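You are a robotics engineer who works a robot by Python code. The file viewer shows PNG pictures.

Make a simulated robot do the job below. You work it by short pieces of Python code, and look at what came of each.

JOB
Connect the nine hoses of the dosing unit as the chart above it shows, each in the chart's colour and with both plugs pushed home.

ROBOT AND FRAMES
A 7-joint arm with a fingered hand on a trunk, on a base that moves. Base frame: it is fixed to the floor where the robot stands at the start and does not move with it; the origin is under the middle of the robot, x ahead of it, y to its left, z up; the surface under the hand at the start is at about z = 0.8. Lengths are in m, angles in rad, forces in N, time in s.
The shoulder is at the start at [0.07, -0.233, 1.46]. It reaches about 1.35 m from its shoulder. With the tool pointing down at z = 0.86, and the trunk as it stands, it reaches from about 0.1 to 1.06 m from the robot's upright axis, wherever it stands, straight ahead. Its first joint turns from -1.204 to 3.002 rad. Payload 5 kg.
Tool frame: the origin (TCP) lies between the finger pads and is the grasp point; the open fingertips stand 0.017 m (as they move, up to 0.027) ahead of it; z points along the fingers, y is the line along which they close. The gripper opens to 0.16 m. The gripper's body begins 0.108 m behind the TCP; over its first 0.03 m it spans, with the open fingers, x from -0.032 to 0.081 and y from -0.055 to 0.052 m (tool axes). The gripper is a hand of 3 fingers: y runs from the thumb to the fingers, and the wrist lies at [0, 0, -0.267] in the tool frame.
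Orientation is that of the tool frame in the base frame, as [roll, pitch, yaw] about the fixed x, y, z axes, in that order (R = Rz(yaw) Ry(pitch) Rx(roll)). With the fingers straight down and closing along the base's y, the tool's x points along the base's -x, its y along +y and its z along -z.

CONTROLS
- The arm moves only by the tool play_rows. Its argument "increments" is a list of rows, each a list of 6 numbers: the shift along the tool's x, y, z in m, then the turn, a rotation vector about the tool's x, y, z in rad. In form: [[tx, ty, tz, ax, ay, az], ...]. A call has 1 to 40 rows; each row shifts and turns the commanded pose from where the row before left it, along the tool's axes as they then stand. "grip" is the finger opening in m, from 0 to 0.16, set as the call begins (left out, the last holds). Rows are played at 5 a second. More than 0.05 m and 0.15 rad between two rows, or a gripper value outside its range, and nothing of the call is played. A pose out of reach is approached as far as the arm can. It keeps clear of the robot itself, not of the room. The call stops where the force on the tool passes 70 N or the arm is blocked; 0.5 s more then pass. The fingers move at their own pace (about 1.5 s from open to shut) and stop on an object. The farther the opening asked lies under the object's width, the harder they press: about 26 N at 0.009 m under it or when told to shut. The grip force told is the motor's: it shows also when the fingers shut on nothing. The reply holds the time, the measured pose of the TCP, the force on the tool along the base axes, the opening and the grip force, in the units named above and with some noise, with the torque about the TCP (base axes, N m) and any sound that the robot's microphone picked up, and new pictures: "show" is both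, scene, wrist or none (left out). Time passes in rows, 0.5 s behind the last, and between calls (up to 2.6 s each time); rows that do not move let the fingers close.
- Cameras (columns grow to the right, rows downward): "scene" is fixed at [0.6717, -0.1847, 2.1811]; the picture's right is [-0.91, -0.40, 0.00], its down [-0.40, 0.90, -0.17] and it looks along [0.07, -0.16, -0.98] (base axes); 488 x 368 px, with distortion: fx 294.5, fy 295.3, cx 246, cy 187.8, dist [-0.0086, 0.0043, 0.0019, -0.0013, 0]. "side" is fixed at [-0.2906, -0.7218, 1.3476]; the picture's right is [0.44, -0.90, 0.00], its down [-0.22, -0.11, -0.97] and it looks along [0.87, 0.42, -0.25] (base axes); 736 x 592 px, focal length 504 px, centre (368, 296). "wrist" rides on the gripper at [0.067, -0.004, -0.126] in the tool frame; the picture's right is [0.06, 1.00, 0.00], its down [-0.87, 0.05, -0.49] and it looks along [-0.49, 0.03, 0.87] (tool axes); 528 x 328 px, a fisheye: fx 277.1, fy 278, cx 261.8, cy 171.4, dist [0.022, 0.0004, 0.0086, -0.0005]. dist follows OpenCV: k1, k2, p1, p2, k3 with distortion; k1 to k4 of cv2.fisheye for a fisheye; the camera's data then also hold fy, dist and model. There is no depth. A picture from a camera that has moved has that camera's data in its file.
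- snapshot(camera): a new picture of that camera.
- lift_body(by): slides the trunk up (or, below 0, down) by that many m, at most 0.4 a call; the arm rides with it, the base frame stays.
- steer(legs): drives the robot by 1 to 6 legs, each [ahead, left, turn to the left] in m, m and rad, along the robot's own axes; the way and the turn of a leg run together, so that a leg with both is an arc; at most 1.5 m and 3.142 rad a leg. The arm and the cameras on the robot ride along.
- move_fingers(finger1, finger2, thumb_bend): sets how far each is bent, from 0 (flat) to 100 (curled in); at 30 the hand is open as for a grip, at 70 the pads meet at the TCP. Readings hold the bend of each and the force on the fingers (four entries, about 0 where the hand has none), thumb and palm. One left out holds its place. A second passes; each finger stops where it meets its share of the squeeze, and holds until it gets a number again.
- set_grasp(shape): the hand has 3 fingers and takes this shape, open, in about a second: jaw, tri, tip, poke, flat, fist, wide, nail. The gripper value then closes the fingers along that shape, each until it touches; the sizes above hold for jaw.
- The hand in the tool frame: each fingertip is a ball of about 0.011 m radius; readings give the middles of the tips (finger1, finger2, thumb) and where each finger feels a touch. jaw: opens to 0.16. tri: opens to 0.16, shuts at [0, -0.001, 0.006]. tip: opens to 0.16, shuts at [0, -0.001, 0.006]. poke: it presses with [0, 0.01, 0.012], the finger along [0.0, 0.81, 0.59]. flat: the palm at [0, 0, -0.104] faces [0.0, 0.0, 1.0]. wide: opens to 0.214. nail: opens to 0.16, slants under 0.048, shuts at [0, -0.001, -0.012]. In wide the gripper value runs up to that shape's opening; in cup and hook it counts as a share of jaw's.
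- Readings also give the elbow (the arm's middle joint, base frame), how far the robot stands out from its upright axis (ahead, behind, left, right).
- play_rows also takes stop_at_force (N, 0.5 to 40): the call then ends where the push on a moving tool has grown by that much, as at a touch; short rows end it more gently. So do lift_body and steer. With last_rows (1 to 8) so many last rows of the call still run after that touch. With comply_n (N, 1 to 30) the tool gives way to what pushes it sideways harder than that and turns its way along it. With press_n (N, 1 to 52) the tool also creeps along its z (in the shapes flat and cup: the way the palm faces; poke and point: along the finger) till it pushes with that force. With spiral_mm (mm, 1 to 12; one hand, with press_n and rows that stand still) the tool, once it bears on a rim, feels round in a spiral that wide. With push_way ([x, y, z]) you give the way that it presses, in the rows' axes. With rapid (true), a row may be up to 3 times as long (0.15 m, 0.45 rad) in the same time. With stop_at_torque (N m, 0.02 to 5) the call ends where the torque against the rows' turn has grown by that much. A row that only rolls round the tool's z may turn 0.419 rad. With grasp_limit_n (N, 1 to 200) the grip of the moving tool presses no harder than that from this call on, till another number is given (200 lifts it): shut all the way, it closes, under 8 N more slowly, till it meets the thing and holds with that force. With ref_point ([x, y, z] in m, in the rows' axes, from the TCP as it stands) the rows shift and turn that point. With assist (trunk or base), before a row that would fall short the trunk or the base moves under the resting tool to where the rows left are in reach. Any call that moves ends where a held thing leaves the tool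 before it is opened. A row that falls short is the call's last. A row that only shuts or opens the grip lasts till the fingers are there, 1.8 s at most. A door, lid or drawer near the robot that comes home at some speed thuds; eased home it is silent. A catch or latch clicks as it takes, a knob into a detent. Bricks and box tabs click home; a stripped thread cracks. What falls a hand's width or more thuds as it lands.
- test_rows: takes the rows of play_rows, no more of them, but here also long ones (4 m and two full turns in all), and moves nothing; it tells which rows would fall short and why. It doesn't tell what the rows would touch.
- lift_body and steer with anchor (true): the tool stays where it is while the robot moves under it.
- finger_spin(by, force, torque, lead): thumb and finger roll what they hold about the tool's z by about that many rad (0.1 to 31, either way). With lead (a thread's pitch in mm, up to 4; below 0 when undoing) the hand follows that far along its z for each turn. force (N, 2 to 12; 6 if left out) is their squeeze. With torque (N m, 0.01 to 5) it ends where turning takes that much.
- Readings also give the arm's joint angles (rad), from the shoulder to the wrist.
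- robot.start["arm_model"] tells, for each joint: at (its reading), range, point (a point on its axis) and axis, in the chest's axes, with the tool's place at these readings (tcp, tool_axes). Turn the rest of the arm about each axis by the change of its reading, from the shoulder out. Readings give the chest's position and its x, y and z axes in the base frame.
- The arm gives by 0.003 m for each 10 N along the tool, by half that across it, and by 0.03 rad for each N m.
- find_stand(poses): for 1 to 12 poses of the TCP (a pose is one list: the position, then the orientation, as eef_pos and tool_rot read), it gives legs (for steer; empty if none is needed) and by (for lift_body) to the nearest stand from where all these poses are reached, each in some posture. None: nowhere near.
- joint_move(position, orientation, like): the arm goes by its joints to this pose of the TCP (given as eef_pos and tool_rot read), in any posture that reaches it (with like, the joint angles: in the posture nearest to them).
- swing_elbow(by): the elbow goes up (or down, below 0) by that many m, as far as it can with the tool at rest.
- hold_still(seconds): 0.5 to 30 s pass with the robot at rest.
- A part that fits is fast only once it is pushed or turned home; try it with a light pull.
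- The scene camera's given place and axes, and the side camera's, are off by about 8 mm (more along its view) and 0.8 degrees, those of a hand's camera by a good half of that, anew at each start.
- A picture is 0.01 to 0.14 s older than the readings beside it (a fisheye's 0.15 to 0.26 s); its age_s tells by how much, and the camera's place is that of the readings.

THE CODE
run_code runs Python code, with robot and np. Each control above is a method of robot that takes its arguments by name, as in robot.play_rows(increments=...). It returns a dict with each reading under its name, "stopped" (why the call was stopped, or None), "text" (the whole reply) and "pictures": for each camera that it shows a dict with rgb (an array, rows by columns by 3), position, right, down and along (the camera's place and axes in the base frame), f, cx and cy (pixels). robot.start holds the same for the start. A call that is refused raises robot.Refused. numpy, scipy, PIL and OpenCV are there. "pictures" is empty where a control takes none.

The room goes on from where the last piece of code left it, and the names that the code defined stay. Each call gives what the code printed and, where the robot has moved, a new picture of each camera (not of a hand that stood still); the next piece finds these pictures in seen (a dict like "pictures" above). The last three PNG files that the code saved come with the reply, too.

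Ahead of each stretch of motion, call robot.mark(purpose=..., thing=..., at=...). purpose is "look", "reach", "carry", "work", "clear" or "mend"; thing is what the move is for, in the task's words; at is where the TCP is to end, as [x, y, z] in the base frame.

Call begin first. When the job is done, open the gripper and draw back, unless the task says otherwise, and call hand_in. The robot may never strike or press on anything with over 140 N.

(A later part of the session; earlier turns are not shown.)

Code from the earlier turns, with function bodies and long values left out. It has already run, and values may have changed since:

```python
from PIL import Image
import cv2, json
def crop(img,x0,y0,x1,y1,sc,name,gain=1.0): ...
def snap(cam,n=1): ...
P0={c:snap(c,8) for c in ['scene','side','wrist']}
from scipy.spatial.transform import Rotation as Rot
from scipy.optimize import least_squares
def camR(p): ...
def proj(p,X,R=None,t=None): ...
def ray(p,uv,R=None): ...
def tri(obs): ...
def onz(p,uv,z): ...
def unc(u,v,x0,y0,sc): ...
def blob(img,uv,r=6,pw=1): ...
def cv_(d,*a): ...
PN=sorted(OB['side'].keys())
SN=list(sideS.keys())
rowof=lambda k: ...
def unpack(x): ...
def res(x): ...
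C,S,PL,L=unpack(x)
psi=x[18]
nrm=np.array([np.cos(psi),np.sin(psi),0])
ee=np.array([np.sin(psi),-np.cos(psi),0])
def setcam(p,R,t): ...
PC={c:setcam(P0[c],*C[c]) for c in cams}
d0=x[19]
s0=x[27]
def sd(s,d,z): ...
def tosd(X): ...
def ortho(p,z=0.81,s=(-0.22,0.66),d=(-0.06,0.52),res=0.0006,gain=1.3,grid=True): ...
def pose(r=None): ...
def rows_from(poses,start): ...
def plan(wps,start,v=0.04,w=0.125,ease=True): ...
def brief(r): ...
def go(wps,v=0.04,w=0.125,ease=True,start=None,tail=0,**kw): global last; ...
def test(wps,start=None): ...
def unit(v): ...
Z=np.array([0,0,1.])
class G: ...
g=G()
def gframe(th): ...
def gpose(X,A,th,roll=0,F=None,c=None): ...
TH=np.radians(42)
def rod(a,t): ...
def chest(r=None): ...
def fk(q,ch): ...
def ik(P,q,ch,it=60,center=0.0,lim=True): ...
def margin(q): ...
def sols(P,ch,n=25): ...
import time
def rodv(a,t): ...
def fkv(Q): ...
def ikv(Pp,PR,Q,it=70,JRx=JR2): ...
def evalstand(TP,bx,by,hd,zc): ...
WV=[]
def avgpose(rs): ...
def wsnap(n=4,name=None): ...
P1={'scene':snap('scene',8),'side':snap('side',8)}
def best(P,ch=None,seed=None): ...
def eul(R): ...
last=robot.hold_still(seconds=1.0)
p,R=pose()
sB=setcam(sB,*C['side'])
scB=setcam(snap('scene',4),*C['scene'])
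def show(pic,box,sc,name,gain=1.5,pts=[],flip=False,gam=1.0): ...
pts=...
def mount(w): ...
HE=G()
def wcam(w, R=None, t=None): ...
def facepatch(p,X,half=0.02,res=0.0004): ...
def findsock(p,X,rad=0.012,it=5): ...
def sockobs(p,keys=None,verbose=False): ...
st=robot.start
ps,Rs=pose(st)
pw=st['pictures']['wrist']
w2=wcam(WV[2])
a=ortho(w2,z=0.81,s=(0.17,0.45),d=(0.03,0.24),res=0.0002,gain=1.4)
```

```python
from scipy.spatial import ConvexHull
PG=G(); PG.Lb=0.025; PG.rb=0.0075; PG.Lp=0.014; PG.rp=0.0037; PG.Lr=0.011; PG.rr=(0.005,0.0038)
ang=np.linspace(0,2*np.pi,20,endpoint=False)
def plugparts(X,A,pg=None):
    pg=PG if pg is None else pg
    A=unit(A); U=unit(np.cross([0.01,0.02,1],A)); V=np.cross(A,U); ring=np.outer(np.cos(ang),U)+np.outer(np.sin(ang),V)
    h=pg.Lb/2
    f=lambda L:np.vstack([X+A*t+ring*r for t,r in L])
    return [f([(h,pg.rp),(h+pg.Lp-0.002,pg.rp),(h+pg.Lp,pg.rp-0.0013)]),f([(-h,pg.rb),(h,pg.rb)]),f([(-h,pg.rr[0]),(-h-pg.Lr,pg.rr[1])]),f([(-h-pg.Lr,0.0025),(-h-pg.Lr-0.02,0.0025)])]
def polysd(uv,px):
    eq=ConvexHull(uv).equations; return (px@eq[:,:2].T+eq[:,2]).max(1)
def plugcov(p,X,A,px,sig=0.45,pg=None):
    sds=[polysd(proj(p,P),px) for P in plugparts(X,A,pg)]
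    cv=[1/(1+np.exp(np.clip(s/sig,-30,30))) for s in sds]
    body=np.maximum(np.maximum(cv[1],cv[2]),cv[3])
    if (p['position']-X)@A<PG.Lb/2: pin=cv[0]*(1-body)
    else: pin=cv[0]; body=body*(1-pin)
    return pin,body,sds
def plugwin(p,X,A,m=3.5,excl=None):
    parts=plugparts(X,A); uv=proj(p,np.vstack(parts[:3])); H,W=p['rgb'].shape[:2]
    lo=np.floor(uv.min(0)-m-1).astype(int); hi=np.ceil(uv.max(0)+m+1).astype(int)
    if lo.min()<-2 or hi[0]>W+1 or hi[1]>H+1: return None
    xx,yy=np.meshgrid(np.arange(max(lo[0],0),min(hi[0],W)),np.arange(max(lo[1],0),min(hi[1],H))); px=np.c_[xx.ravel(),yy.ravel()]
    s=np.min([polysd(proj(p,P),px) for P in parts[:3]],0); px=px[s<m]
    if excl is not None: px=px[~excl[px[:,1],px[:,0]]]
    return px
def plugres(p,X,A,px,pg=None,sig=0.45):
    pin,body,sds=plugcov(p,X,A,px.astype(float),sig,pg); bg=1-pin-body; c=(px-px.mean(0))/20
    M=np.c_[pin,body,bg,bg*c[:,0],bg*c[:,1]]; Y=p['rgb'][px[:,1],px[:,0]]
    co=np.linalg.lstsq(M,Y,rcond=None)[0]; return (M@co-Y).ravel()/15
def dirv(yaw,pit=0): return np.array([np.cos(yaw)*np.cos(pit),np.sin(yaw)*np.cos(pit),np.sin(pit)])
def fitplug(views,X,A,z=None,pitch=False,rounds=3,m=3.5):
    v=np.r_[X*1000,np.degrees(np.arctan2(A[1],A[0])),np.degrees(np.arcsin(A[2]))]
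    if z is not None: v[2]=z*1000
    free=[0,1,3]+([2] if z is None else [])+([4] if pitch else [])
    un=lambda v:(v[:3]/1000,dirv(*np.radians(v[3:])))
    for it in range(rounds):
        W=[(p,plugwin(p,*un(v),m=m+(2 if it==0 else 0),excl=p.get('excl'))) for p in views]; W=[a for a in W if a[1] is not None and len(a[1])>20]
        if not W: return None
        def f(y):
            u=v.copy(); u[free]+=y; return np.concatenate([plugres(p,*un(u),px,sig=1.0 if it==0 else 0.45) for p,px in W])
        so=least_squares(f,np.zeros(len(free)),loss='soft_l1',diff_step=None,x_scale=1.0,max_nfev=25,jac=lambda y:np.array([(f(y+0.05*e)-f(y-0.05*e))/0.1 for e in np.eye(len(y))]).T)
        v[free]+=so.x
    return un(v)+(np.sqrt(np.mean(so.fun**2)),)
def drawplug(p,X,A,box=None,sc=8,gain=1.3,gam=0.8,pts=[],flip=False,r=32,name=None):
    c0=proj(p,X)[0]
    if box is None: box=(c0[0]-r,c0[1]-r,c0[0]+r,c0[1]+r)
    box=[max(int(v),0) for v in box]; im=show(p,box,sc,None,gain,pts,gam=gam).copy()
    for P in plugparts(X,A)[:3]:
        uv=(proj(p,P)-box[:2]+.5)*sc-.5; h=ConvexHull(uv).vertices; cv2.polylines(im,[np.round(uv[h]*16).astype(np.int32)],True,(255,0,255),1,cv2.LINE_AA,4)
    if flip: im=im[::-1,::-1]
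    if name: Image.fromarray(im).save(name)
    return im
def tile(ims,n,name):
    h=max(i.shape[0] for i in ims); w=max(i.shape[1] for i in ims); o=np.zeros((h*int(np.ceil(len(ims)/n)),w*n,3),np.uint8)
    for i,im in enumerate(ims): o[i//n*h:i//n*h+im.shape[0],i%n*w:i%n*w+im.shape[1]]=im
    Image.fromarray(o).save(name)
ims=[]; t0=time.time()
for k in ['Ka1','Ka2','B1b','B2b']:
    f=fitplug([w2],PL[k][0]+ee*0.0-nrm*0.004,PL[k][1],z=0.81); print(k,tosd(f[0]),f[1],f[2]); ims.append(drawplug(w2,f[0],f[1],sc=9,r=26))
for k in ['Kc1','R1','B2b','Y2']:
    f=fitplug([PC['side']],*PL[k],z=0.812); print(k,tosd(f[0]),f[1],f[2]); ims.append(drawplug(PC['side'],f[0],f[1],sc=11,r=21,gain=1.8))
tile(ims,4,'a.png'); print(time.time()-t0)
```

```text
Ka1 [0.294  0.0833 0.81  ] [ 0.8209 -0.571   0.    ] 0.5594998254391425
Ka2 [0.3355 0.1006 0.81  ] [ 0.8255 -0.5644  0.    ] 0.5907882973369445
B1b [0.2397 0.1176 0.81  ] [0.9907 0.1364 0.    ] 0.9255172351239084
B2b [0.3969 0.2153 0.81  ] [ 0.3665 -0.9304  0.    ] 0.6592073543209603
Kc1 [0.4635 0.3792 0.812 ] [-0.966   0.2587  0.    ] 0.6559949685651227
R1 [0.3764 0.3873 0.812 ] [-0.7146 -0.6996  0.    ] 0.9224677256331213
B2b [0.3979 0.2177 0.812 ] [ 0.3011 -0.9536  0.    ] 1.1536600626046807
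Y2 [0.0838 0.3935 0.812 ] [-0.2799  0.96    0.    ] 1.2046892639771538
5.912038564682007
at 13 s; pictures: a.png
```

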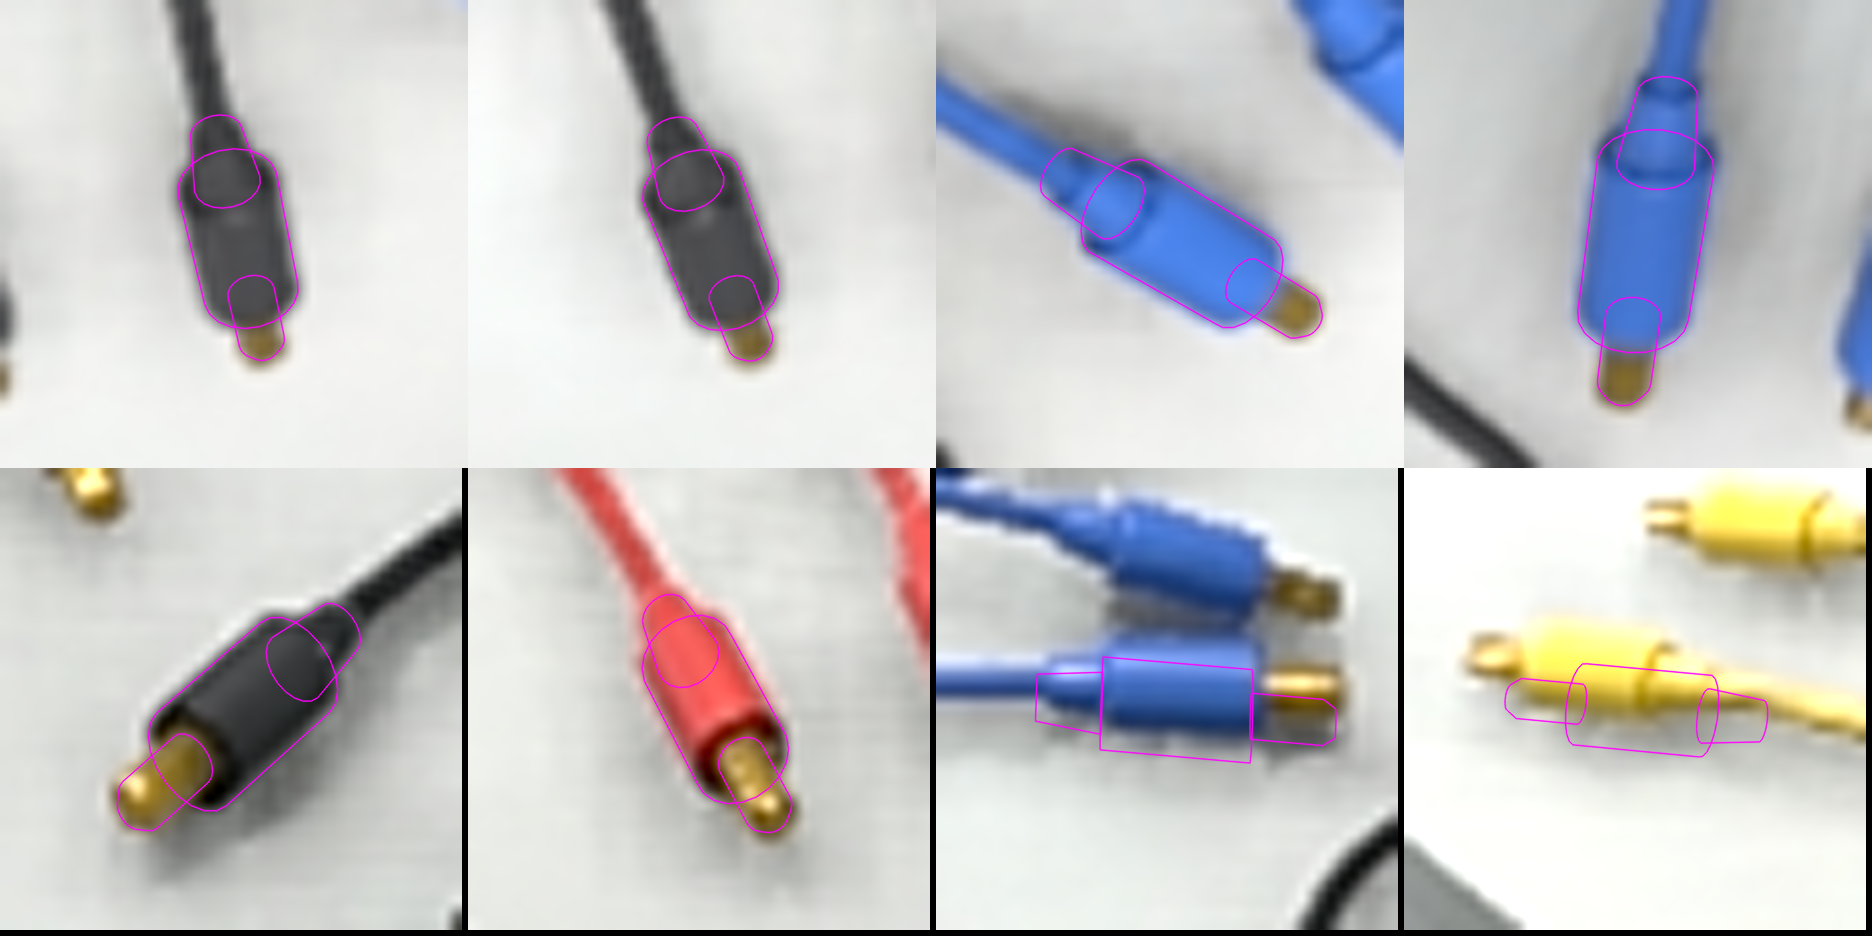

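```python
MODE={'m':'c'}
def plugres(p,X,A,px,pg=None,sig=0.45):
    pin,body,sds=plugcov(p,X,A,px.astype(float),sig,pg); bg=1-pin-body; c=(px-px.mean(0))/20
    M=np.c_[pin,body,bg,bg*c[:,0],bg*c[:,1]]; Y=p['rgb'][px[:,1],px[:,0]].astype(float)
    Lm=Y.mean(1,keepdims=True)
    if MODE['m']=='c': Y=np.c_[(Y-Lm)*1.5,0.15*Lm]
    else: Y=np.c_[(Y-Lm)*2.0,Lm]
    co=np.linalg.lstsq(M,Y,rcond=None)[0]; return (M@co-Y).ravel()/15
def setmode(k): MODE['m']='k' if k[0]=='K' else 'c'
VIEWS={'w0':wcam(WV[0]),'w1':wcam(WV[1]),'w2':w2,'side':setcam(P1['side'],*C['side']),'scene':setcam(P1['scene'],*C['scene'])}
POBS={v:{} for v in VIEWS}; t0=time.time()
for v,p in VIEWS.items():
    ims=[]
    for k in PN:
        if k=='B2a': continue
        setmode(k); X,A=PL[k]
        if v=='w2': X=X-nrm*0.005
        if plugwin(p,X,A) is None: continue
        f=fitplug([p],X,A,z=0.812,m=2.5,rounds=2)
        if f is None: continue
        POBS[v][k]=proj(p,np.array([f[0]-f[1]*0.012,f[0]+f[1]*0.022]))
        ims.append(cv2.resize(drawplug(p,f[0],f[1],sc=7,r=22 if v=='w2' else 16 if v=='side' else 10,gain=1.6 if v=='side' else 1.2),(170,170)))
    VIEWS[v]['ims']=ims; print(v,list(POBS[v]))
tile(sum([VIEWS[v]['ims'] for v in VIEWS],[]),11,'a.png'); print(time.time()-t0)
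```

```text
w0 ['B0a', 'B0b', 'B1a', 'B1b', 'B2b', 'G1', 'G2', 'Ka1', 'Ka2', 'Kb1', 'Kb2', 'Y1', 'Y2']
w1 ['B0a', 'B0b', 'B1a', 'B1b', 'B2b', 'G1', 'G2', 'Ka1', 'Ka2', 'Kb1', 'Kb2', 'R2', 'Y1', 'Y2']
w2 ['B1b', 'B2b', 'Ka1', 'Ka2', 'Kb1', 'Kb2']
side ['B0a', 'B0b', 'B1a', 'B1b', 'B2b', 'G1', 'G2', 'Ka1', 'Ka2', 'Kb1', 'Kb2', 'Kc1', 'Kc2', 'R1', 'R2', 'Y1', 'Y2']
scene ['B0a', 'B0b', 'B1a', 'B1b', 'B2b', 'G1', 'G2', 'Ka1', 'Ka2', 'Kb1', 'Kb2', 'Kc1', 'Kc2', 'R1', 'R2', 'Y1', 'Y2']
36.62022399902344
at 13 s; pictures: a.png
```

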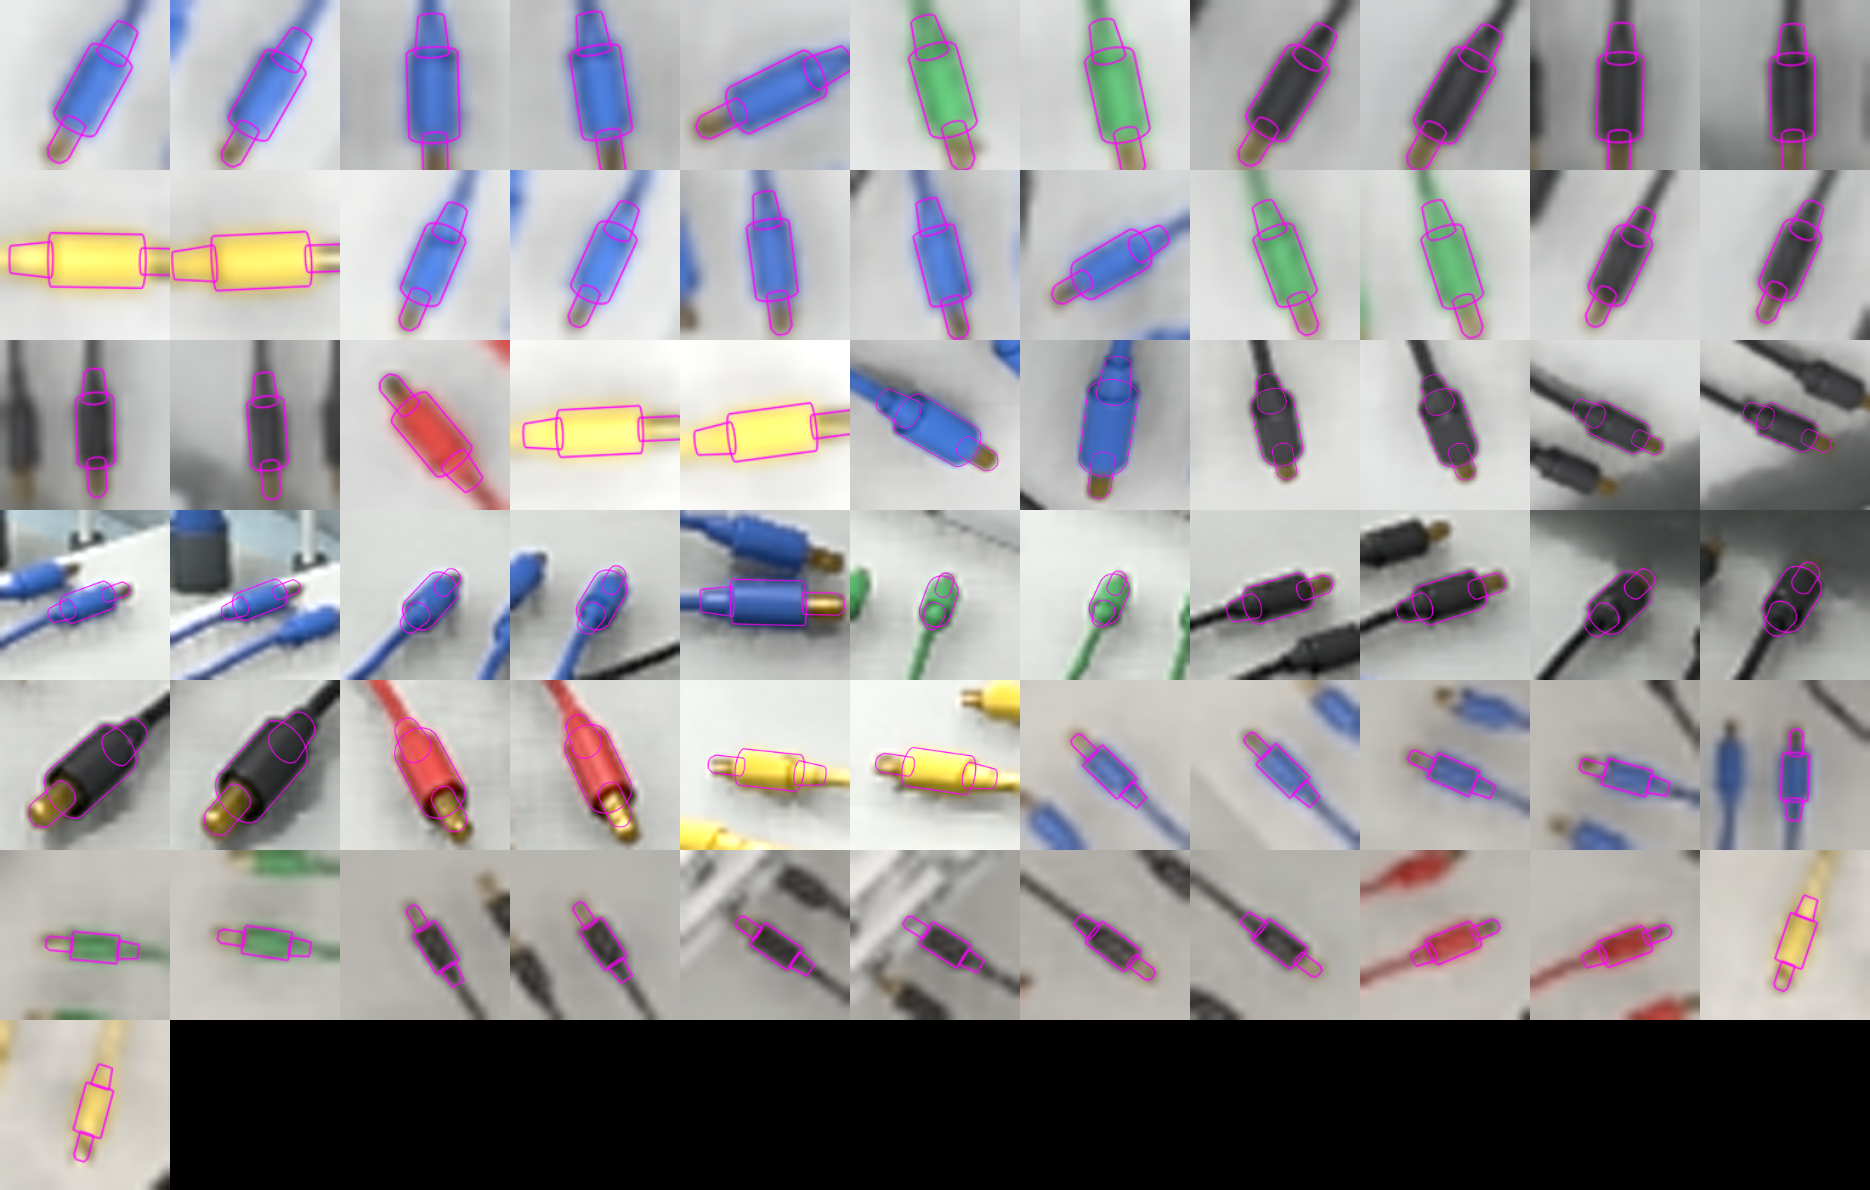

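```python
for i,v in enumerate(['w0','w1','w2']): WV[i]['po']=POBS[v]
def sockobs(p,keys=None,verbose=False):
    o={}
    for k in (keys or SN):
        v=S[k]-p['position']
        if unit(v)@camR(p)[:,2]<0.3: continue
        f=findsock(p,S[k])
        if f is None: continue
        dv=(tosd(f[0])-tosd(S[k]))*1000
        ok=0.0113<f[1]<0.0127 and f[2]<(0.16 if k in('W1','W2','W3') else 0.05) and np.linalg.norm(dv)<11
        if verbose and ok: print(k,dv.round(2),round(f[1]*1000,2),round(f[2],2))
        if ok: o[k]=proj(p,f[0])[0]
    return o
for w in WV[:3]: w['so']=sockobs(wcam(w))
sideS2=sockobs(PC['side'])
soff={'W1':0,'W2':.16,'W3':.32,'M1H':0,'M1C':.05,'M1O':.1,'M2H':.16,'M2C':.21,'M2O':.26,'M3H':.32,'M3C':.37,'M3O':.42,'WASH':-.09,'SURF':.01,'KIT':.11,'TA':.31,'TB':.41,'TC':.51}
PN2=[k for k in PN if k!='B2a']
def BA(verbose=True):
    global C,S,PL,nrm,ee,d0,s0,psi,ZP
    VW=[w for w in WV if w.get('so') or w.get('po')]; nv=len(VW); npl=len(PN2)
    def up(x):
        Cc={c:(Rot.from_rotvec(x[6*i:6*i+3]).as_matrix()@camR(P0[c]),P0[c]['position']+x[6*i+3:6*i+6]) for i,c in enumerate(['scene','side'])}
        hR=Rot.from_rotvec(x[12:15]).as_matrix()@HE.R0; ht=HE.t0+x[15:18]
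        ps=x[18]; n=np.array([np.cos(ps),np.sin(ps),0]); e=np.array([np.sin(ps),-np.cos(ps),0])
        Ss={k:n*x[19+rowof(k)]+e*x[27+i]+Z*x[23+rowof(k)] for i,k in enumerate(SN)}
        pl=x[46:46+3*npl].reshape(-1,3); Pp={k:(np.array([pl[i,0],pl[i,1],x[45]]),dirv(pl[i,2])) for i,k in enumerate(PN2)}
        return Cc,hR,ht,Ss,Pp,x[46+3*npl:-3].reshape(-1,6),x[-3:]
    def f(x,rep=False):
        Cc,hR,ht,Ss,Pp,dv,intr=up(x); r=[]
        def add(p,R,t,so,po,ws,wp,nm):
            a=[]
            if so: a.append((proj(p,np.array([Ss[k] for k in so]),R,t)-np.array(list(so.values()))).ravel()/ws)
            if po: a.append((proj(p,np.array([Pp[k][0]+Pp[k][1]*t_ for k in po for t_ in(-0.012,0.022)]),R,t)-np.vstack(list(po.values()))).ravel()/wp)
            if rep: print(nm,[round(float(np.sqrt(np.mean(b**2))),2) for b in a])
            r.extend(a)
        add(P0['side'],*Cc['side'],sideS2,POBS['side'],0.1,0.4,'side'); add(P0['scene'],*Cc['scene'],{},POBS['scene'],1,0.25,'scene')
        for w,e in zip(VW,dv):
            Rt=camR(w)@HE.R0.T; pt=w['position']-Rt@HE.t0+e[3:]; Rt=Rot.from_rotvec(e[:3]).as_matrix()@Rt
            q=dict(w); q['cx']=w['cx']+intr[0]; q['cy']=w['cy']+intr[1]; q['f']=w['f']*(1+intr[2]); q['fy']=w['fy']*(1+intr[2])
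            add(q,Rt@hR,pt+Rt@ht,w.get('so'),w.get('po'),0.15,0.35,w['name']); r.append(e/np.r_[[0.0012]*3,[0.0005]*3])
        for i in range(3):
            k=0.55 if i==2 else 1; r.append(x[6*i:6*i+6]/np.r_[[0.009*k]*3,[0.006*k]*3])
        r.append((x[20:23]-x[19])/0.002); r.append(intr/[0.5,0.5,0.001])
        return np.concatenate(r)
    x0=np.r_[np.zeros(18),psi,[S['W1']@nrm]*4,[S[k][2] for k in('W1','M1H','WASH','TA')],[S[k]@ee for k in SN],0.81,np.ravel([[PL[k][0][0],PL[k][0][1],np.arctan2(PL[k][1][1],PL[k][1][0])] for k in PN2]),np.zeros(6*nv+3)]
    so=least_squares(f,x0,loss='soft_l1',x_scale='jac'); x=so.x; f(x,verbose)
    Cc,HE.R,HE.t,S,Pp,dv,intr=up(x); C.update(Cc); PL.update(Pp); psi=x[18]; nrm=dirv(psi); ee=dirv(psi-np.pi/2); d0=x[20]; s0=S['M1H']@ee; ZP=x[45]; HE.intr=intr
    sg=np.sqrt(np.diag(np.linalg.inv(so.jac.T@so.jac)))
    if verbose:
        print(x[:18].reshape(3,6),'\nsig',sg[12:18],'intr',intr); print('psi',np.degrees(psi),'d',x[19:23],sg[20],'z',x[23:27],'zp',ZP,sg[45]); print(np.array([tosd(S[k])[0]-soff[k] for k in SN])*1000); print(dv*1000)
def wcam(w):
    Rt=camR(w)@HE.R0.T; pt=w['position']-Rt@HE.t0
    q=setcam(w,Rt@HE.R,pt+Rt@HE.t); q['cx']=w['cx']+HE.intr[0]; q['cy']=w['cy']+HE.intr[1]; q['f']=w['f']*(1+HE.intr[2]); q['fy']=w['fy']*(1+HE.intr[2]); q['tool']=(pt,Rt); return q
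BA()
```

```text
side [0.44, 0.87]
scene [0.64]
start [0.31, 0.28]
v1 [0.34, 0.39]
v2 [0.3, 0.55]
[[ 0.0044  0.0049 -0.0017  0.0004  0.0023 -0.0108]
 [-0.001  -0.007   0.0077 -0.0019  0.0035  0.006 ]
 [ 0.0008 -0.0033  0.0017  0.0014  0.002   0.0071]] 
sig [0.0017 0.0026 0.0023 0.001  0.0031 0.0034] intr [ 0.1183 -0.2625 -0.0005]
psi -21.327001942408426 d [0.8783 0.8785 0.8787 0.8787] 0.0015902920556342857 z [1.1731 1.029  0.8876 0.8905] zp 0.8115623251817266 0.0033876963161918673
[-0.1984 -0.7288 -1.225   0.     -0.1296 -0.2194 -0.6129 -0.6359 -0.8518 -1.3171 -1.3234 -1.4935  0.9156  0.3481  0.0657 -1.0228 -1.3586 -1.7039]
[[-1.1796  0.7431 -0.0963 -0.4455 -0.3092  0.0438]
 [ 0.0189 -0.9995 -0.1155  0.2591  0.3911  0.0174]
 [ 0.2623 -0.549   0.5679  0.1151 -0.082  -0.0545]]
at 13 s; pictures: none, as the robot has not moved
```

```python
w=wsnap(4,'f'); wc=wcam(w); pt,Rt=wc['tool']; tips=np.array(last['fingertips'])
print(pt-pose()[0],Rot.from_matrix(pose()[1].T@Rt).as_rotvec())
tc=dict(wc); tc=setcam(tc,HE.R,HE.t)   # camera in tool frame
def onx(uv,x):
    d=ray(tc,uv); return HE.t+d*(x-HE.t[0])/d[0]
for nm,uv,x_ in [('tPIP',(78,205),0.014),('tDIP',(161,160),0.0105),('fPIP',(449,189),0.029),('fDIP',(376,139),0.0255)]: print(nm,onx(uv,x_))
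def ballring(p,X,r):
    d=unit(X-p['position']); U=unit(np.cross(d,[0.3,0.2,1])); V=np.cross(d,U); D=np.linalg.norm(X-p['position']); a=np.linspace(0,2*np.pi,40)
    rr=r*np.sqrt(1-(r/D)**2); return X-d*r*r/D+rr*(np.outer(np.cos(a),U)+np.outer(np.sin(a),V))
def drawballs(im,p,Xs,box,sc,r=0.011,col=(0,255,255)):
    for X in Xs:
        uv=(proj(p,ballring(p,X,r))-box[:2]+.5)*sc-.5; cv2.polylines(im,[np.round(uv*16).astype(np.int32)],True,col,1,cv2.LINE_AA,4)
    return im
box=np.array([30,90,500,290]); im=show(tc,box,4,None,1.6,gam=0.55).copy(); drawballs(im,tc,tips,box,4); Image.fromarray(im).save('a.png')
```

```text
[-0.0001  0.      0.    ] [-0.0008  0.0001  0.0004]
tPIP [ 0.014  -0.063  -0.0532]
tDIP [ 0.0105 -0.0449 -0.0112]
fPIP [ 0.029   0.0614 -0.0546]
fDIP [ 0.0255  0.0526 -0.0078]
at 13 s; pictures: a.png
```

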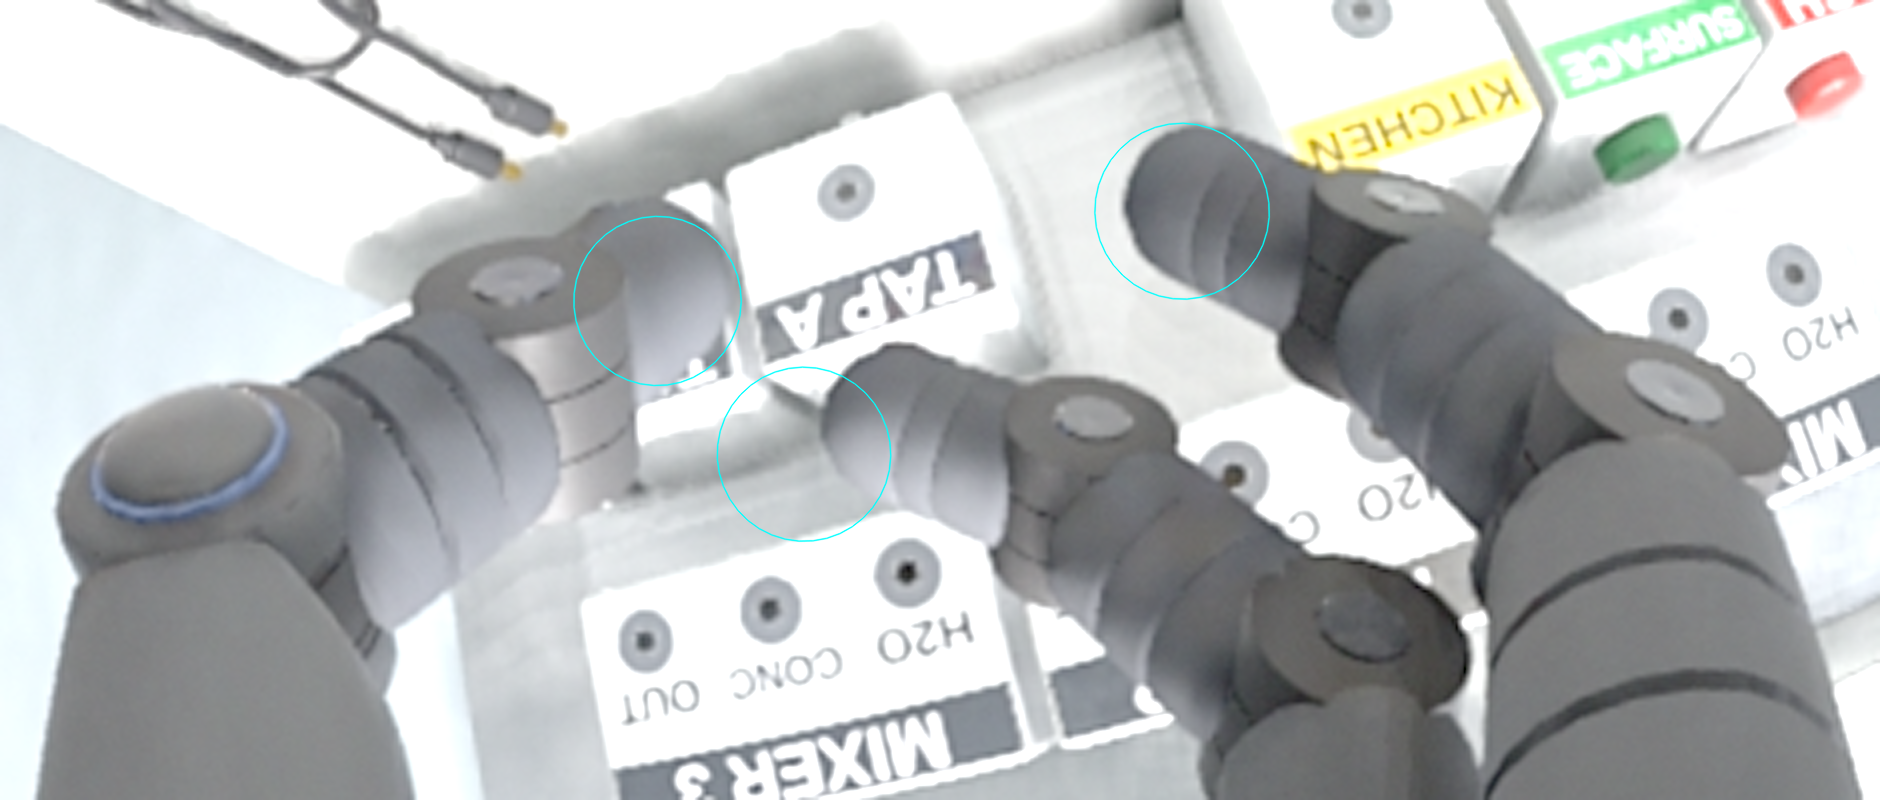

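```python
robot.mark(purpose='reach',thing='plug of the black hose for TAP A',at=[float(v) for v in PL['Ka2'][0]])
last=robot.move_fingers(finger1=65,thumb_bend=63); print(last['bend'],last['fingertips'])
g.c=np.array([0.0075,0.0,0.006]); g.u=unit([0.015,0.034,0])
def pregrasp(X,A,th=TH,back=0.03,up=0.055):
    A=unit(A); return gpose(X-A*back+Z*up,A,th)
X,A=PL['Ka2']
go([pregrasp(X,A)],tail=1); print(last['fingertips'])
w=wsnap(4,'Ka2pre'); wc=wcam(w)
setmode('K'); f=fitplug([wc],X,A,z=ZP); print(tosd(f[0]),tosd(X),f[1],A,f[2])
drawplug(wc,f[0],f[1],box=(0,0,528,328),sc=3,flip=True,name='a.png',pts=[S[k] for k in SN])
```

```text
[65.0, 88.0, 63.0] [[0.015, 0.0207, 0.0063], [-0.0152, -0.0236, -0.0236], [0.0002, -0.0272, 0.0049]]
t 16.7 stop None pos [ 0.6295 -0.4599  0.8741] sd [0.326  0.1248 0.8741] F [-0.4, 0.8, -0.2] M [-0.03, -0.02, 0.01] open 0.026 ff [0.1, 0.0, 0.1, 0.1, 0.0, 0.0] bend [65.0, 100.0, 64.0] q [0.62, 1.299, -1.323, 1.822, -0.286, -0.908, 0.97]
  > joints allow a turn about the tool's z of: [4.538, -4.189]
[[0.015, 0.0207, 0.0063], [-0.0147, -0.0249, -0.0529], [0.0002, -0.0173, -0.0041]]
[0.3286 0.1018 0.8116] [0.3304 0.0948 0.8116] [ 0.8138 -0.5811  0.    ] [ 0.8232 -0.5678  0.    ] 0.37199562894398797
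at 17 s; pictures: scene, wrist, side, a.png
```

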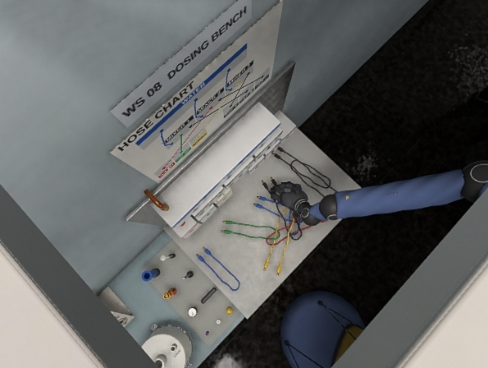

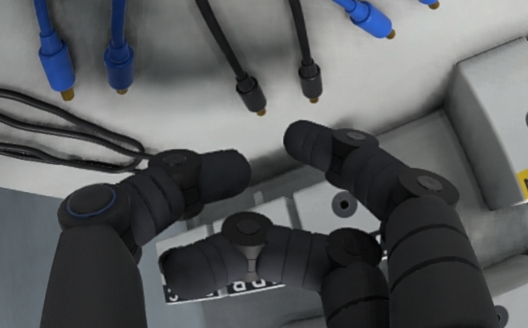

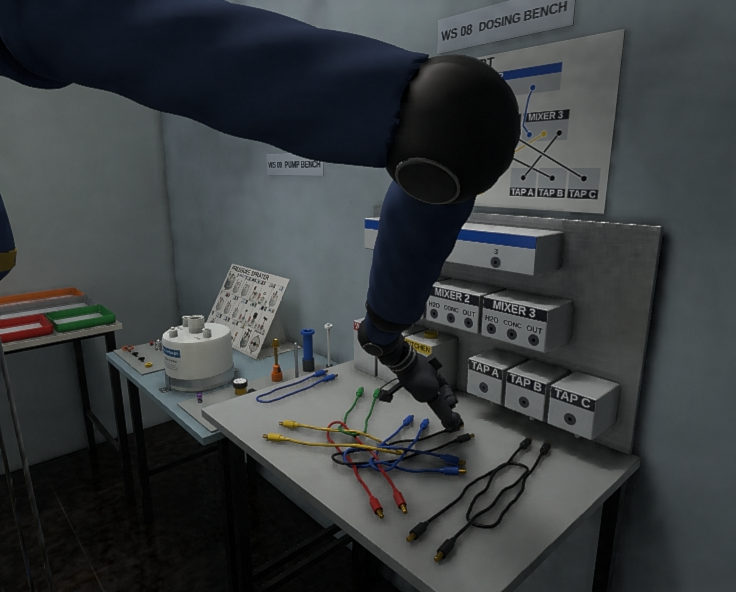

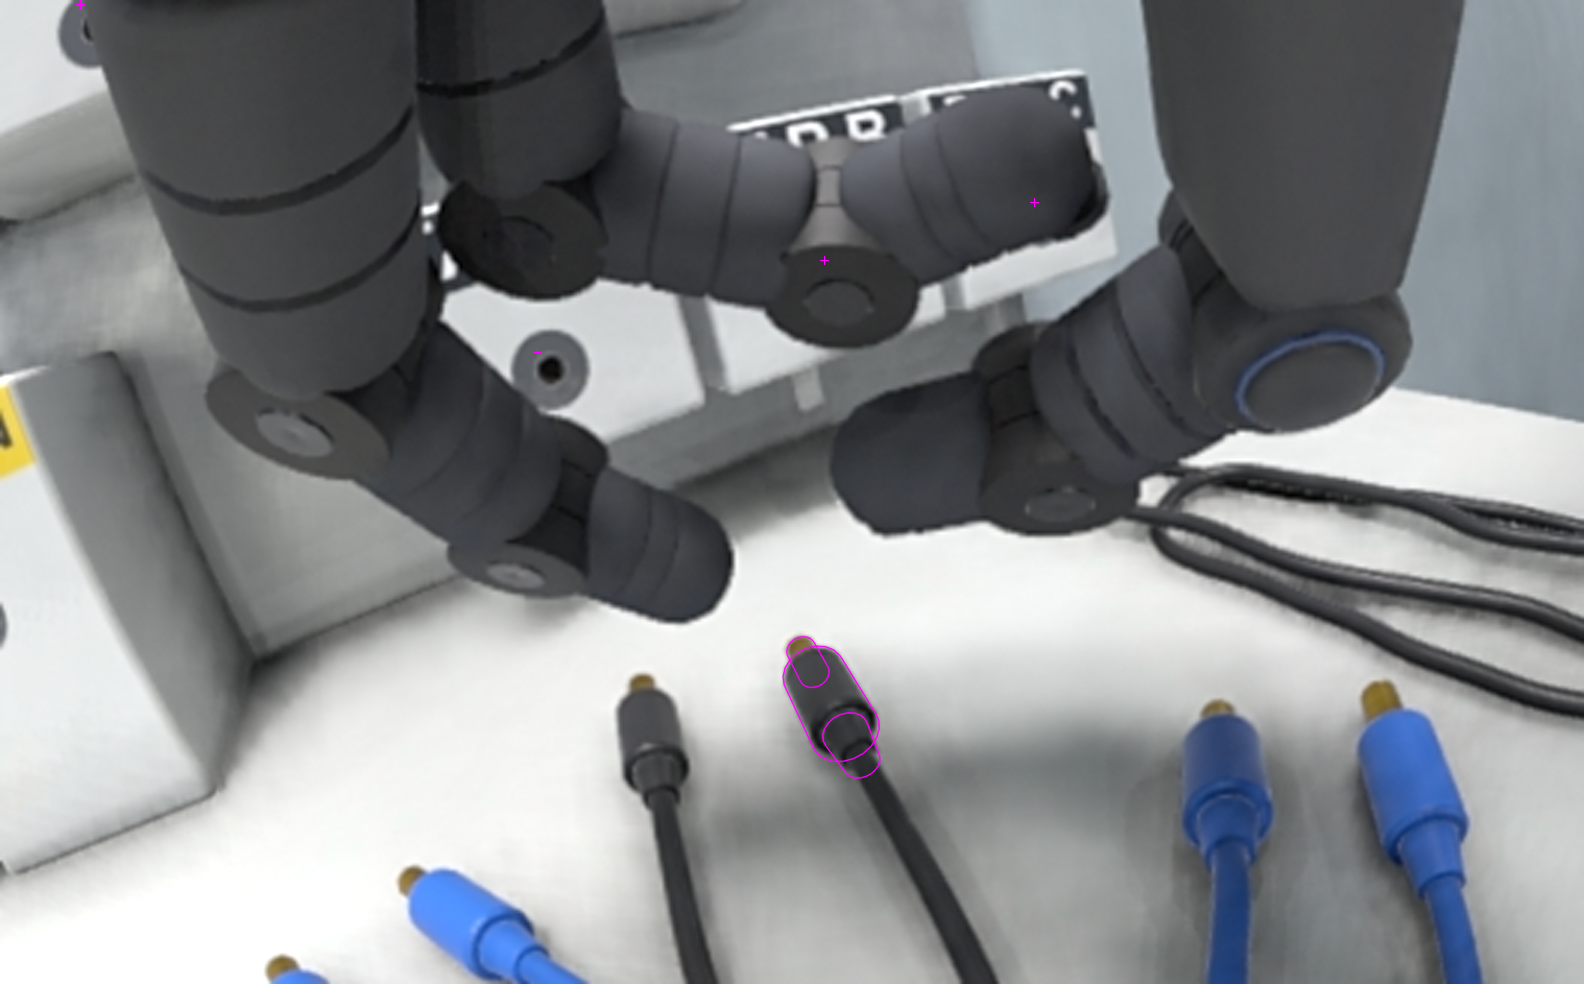

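```python
wa=WV[-1]; w=wsnap(4,'Ka2pre2'); print(w['position']-wa['position'],np.abs(w['rgb']-wa['rgb']).mean(),w['age_s']); print(robot.snapshot(camera='wrist')['taken'])
WV.remove(wa) if False else None
wc=wcam(w); w['so']=sockobs(wc,['TA'],True); w['po']={}; ims=[]
for k in ['Ka1','Ka2','B2b','B1b']:
    setmode(k); X,A=PL[k]; f=fitplug([wc],X-nrm*0.006,A,z=ZP)
    if f is None: continue
    print(k,(tosd(f[0])-tosd(X))*1000,f[2]); w['po'][k]=proj(wc,np.array([f[0]-f[1]*0.012,f[0]+f[1]*0.022])); ims.append(drawplug(wc,f[0],f[1],r=40,sc=5))
tile(ims,4,'a.png')
BA()
```

```text
[0. 0. 0.] 1.52348080654102 0.229

Ka1 [1.0342 7.7131 0.    ] 0.4340396376007123
Ka2 [-1.8239  6.9991  0.    ] 0.3668087778472043
B2b [21.0202  3.1744  0.    ] 0.2882975254034528
side [0.45, 0.98]
scene [0.67]
start [0.3, 0.53]
v1 [0.36, 0.47]
v2 [0.22, 1.32]
Ka2pre2 [14.1]
[[ 0.0044  0.0053 -0.0032  0.0011  0.0019 -0.0133]
 [-0.0008 -0.0073  0.0064  0.0009  0.006   0.0055]
 [ 0.0005 -0.006   0.0036  0.0018  0.0016  0.0082]] 
sig [0.0018 0.0027 0.0024 0.0011 0.0029 0.0033] intr [ 0.1066 -0.2331 -0.0008]
psi -21.45126793907471 d [0.8776 0.8779 0.8783 0.8783] 0.001668037244447341 z [1.1736 1.03   0.8892 0.8921] zp 0.8134929054299845 0.003419183596722518
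[-0.0485 -0.9937 -2.0079  0.     -0.2164 -0.444  -1.0178 -1.1912 -1.5679 -2.2423 -2.4274 -2.786   1.0875  0.2892 -0.2655 -2.0346 -2.7436 -3.4656]
[[ -1.2105   1.5594   0.2987  -0.5639  -0.1985   0.1647]
 [ -0.2816  -0.3064   0.3401   0.3084   0.1747  -0.1435]
 [  0.0019  -0.4647   1.4169   0.135    0.2944   1.0439]
 [  0.2235 -85.5111  -2.7139  -0.0326  -0.3308  -1.1679]]
at 17 s; pictures: a.png
```

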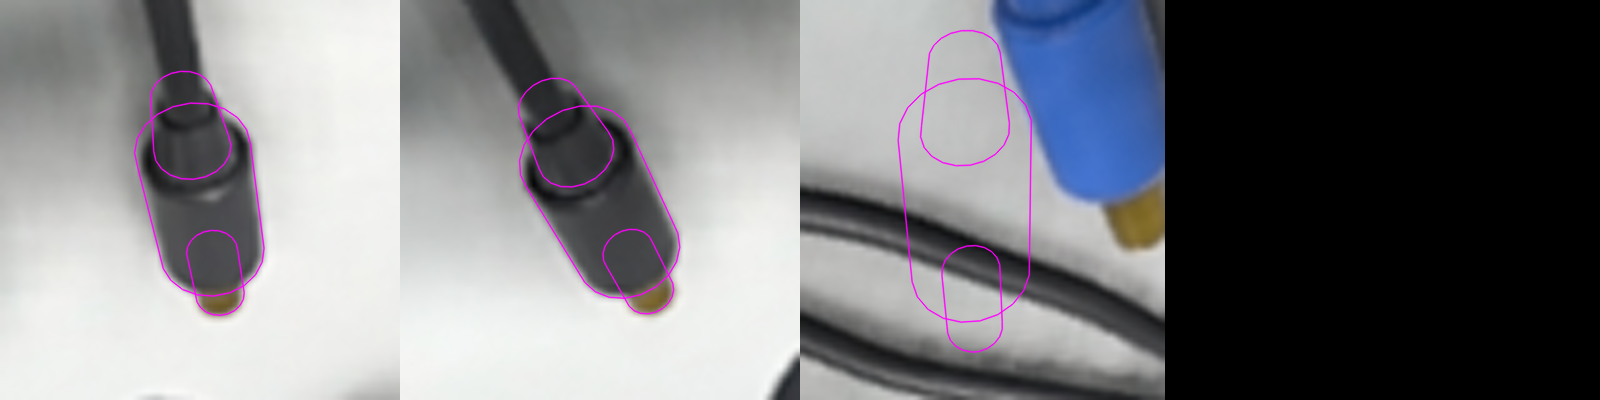

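```python
from scipy.ndimage import map_coordinates, gaussian_filter
def findring(p,X,search=0.008,R0=0.012):
    gr=p['rgb'].mean(2); H,W=gr.shape; a=np.linspace(0,2*np.pi,72,endpoint=False); ca,sa=np.cos(a),np.sin(a)
    def samp(P):
        uv=proj(p,P.reshape(-1,3)); return map_coordinates(gr,[uv[:,1],uv[:,0]],order=1,cval=-1).reshape(P.shape[:-1])
    D=np.outer(ca,ee)+np.outer(sa,Z)
    o=np.arange(-search,search+1e-9,0.001); OO=np.array([X+ee*i+Z*j for i in o for j in o])
    gi=samp(OO[:,None]+D[None]*(R0-0.0022)); go_=samp(OO[:,None]+D[None]*(R0+0.0022)); top=np.percentile(go_,90)
    ok=(gi>0.25*top)&(gi<0.72*go_)&(go_>0.7*top); X=OO[(ok.sum(1)+ (ok*(go_-gi)).sum(1)/top*0.5).argmax()]
    for it in range(3):
        rr=np.arange(R0-0.0035,R0+0.00351,0.0001); V=samp(X+D[:,None]*rr[None,:,None]); pts=[]
        vo=V[:,-6:].mean(1); vi=V[:,:6].mean(1); bg=np.percentile(vo,85)
        good=(vo>0.85*bg)&(vi<0.75*vo)&(vi>0.28*vo)&(V.min(1)>0)
        if good.sum()<10: return None
        good&=np.abs(vi-np.median(vi[good]))<0.1*bg
        for i in np.where(good)[0]:
            t=np.clip((V[i]-vi[i])/(vo[i]-vi[i]),0,1); t=np.clip((t-0.2)/0.6,0,1); r_=rr[-1]-t.sum()*0.0001+0.00005; pts.append([r_*ca[i],r_*sa[i]])
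        if len(pts)<10: return None
        pts=np.array(pts)*1000
        so=least_squares(lambda v:np.r_[(np.hypot(pts[:,0]-v[0],pts[:,1]-v[1])-v[2])/0.15,(v[2]-R0*1000)/0.1],[0,0,R0*1000],loss='cauchy')
        X=X+ee*so.x[0]/1000+Z*so.x[1]/1000
    return X,so.x[2],len(pts),np.median(np.abs(so.fun))*0.15
def sockobs(p,keys=None,verbose=False,nmin=36):
    o={}; H,W=p['rgb'].shape[:2]
    for k in (keys or SN):
        if unit(S[k]-p['position'])@camR(p)[:,2]<0.3: continue
        uv=proj(p,S[k])[0]
        if not(0<uv[0]<W and 0<uv[1]<H): continue
        f=findring(p,S[k])
        if f is None: continue
        ok=f[2]>=nmin and f[3]<0.25 and abs(f[1]-12)<0.6
        if verbose: print(k,ok,((tosd(f[0])-tosd(S[k]))*1000).round(2),round(f[1],2),f[2],round(f[3],2))
        if ok: o[k]=proj(p,f[0])[0]
    return o
del w['po']['B2b']; wsave=w.pop('po'); w['so']={}
BA(False)
wc=wcam(w); w['so']=sockobs(wc,['TA'],True); w['po']=wsave
setmode('B'); f=fitplug([wc],PL['B2b'][0]-nrm*0.006-ee*0.003,PL['B2b'][1],z=ZP); print(tosd(f[0])-tosd(PL['B2b'][0]),f[2])
# plug sizes from the close view
def fitsize(p,X,A,k):
    setmode(k); px=plugwin(p,X,A,m=4); yaw=np.arctan2(A[1],A[0])
    def mk(y):
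        pg=G(); pg.Lb=PG.Lb+y[3]/1e3; pg.rb=PG.rb+y[4]/1e3; pg.Lp=PG.Lp+y[5]/1e3; pg.rp=PG.rp+y[6]/1e3; pg.Lr=PG.Lr; pg.rr=(PG.rr[0]+y[7]/1e3,PG.rr[1]+y[8]/1e3); return X+np.r_[y[:2],0]/1e3,dirv(yaw+np.radians(y[2])),pg
    def F(y): X_,A_,pg=mk(y); return plugres(p,X_,A_,px,pg)
    so=least_squares(F,np.zeros(9),loss='soft_l1',jac=lambda y:np.array([(F(y+0.03*e)-F(y-0.03*e))/0.06 for e in np.eye(9)]).T,max_nfev=30); return so.x,mk(so.x)
y,m_=fitsize(wc,f[0],f[1],'B'); print(y)
drawplug(wc,f[0],f[1],r=55,sc=8,name='a.png')
```

```text
TA True [ 2.23  0.   -6.2 ] 11.84 50 0.05
[-0.0054  0.0002  0.    ] 0.5601253636383505
[ 0.333  -1.2114  0.238  -2.6217 -0.3991  0.698  -0.2776  0.3837 -0.3466]
at 17 s; pictures: a.png
```

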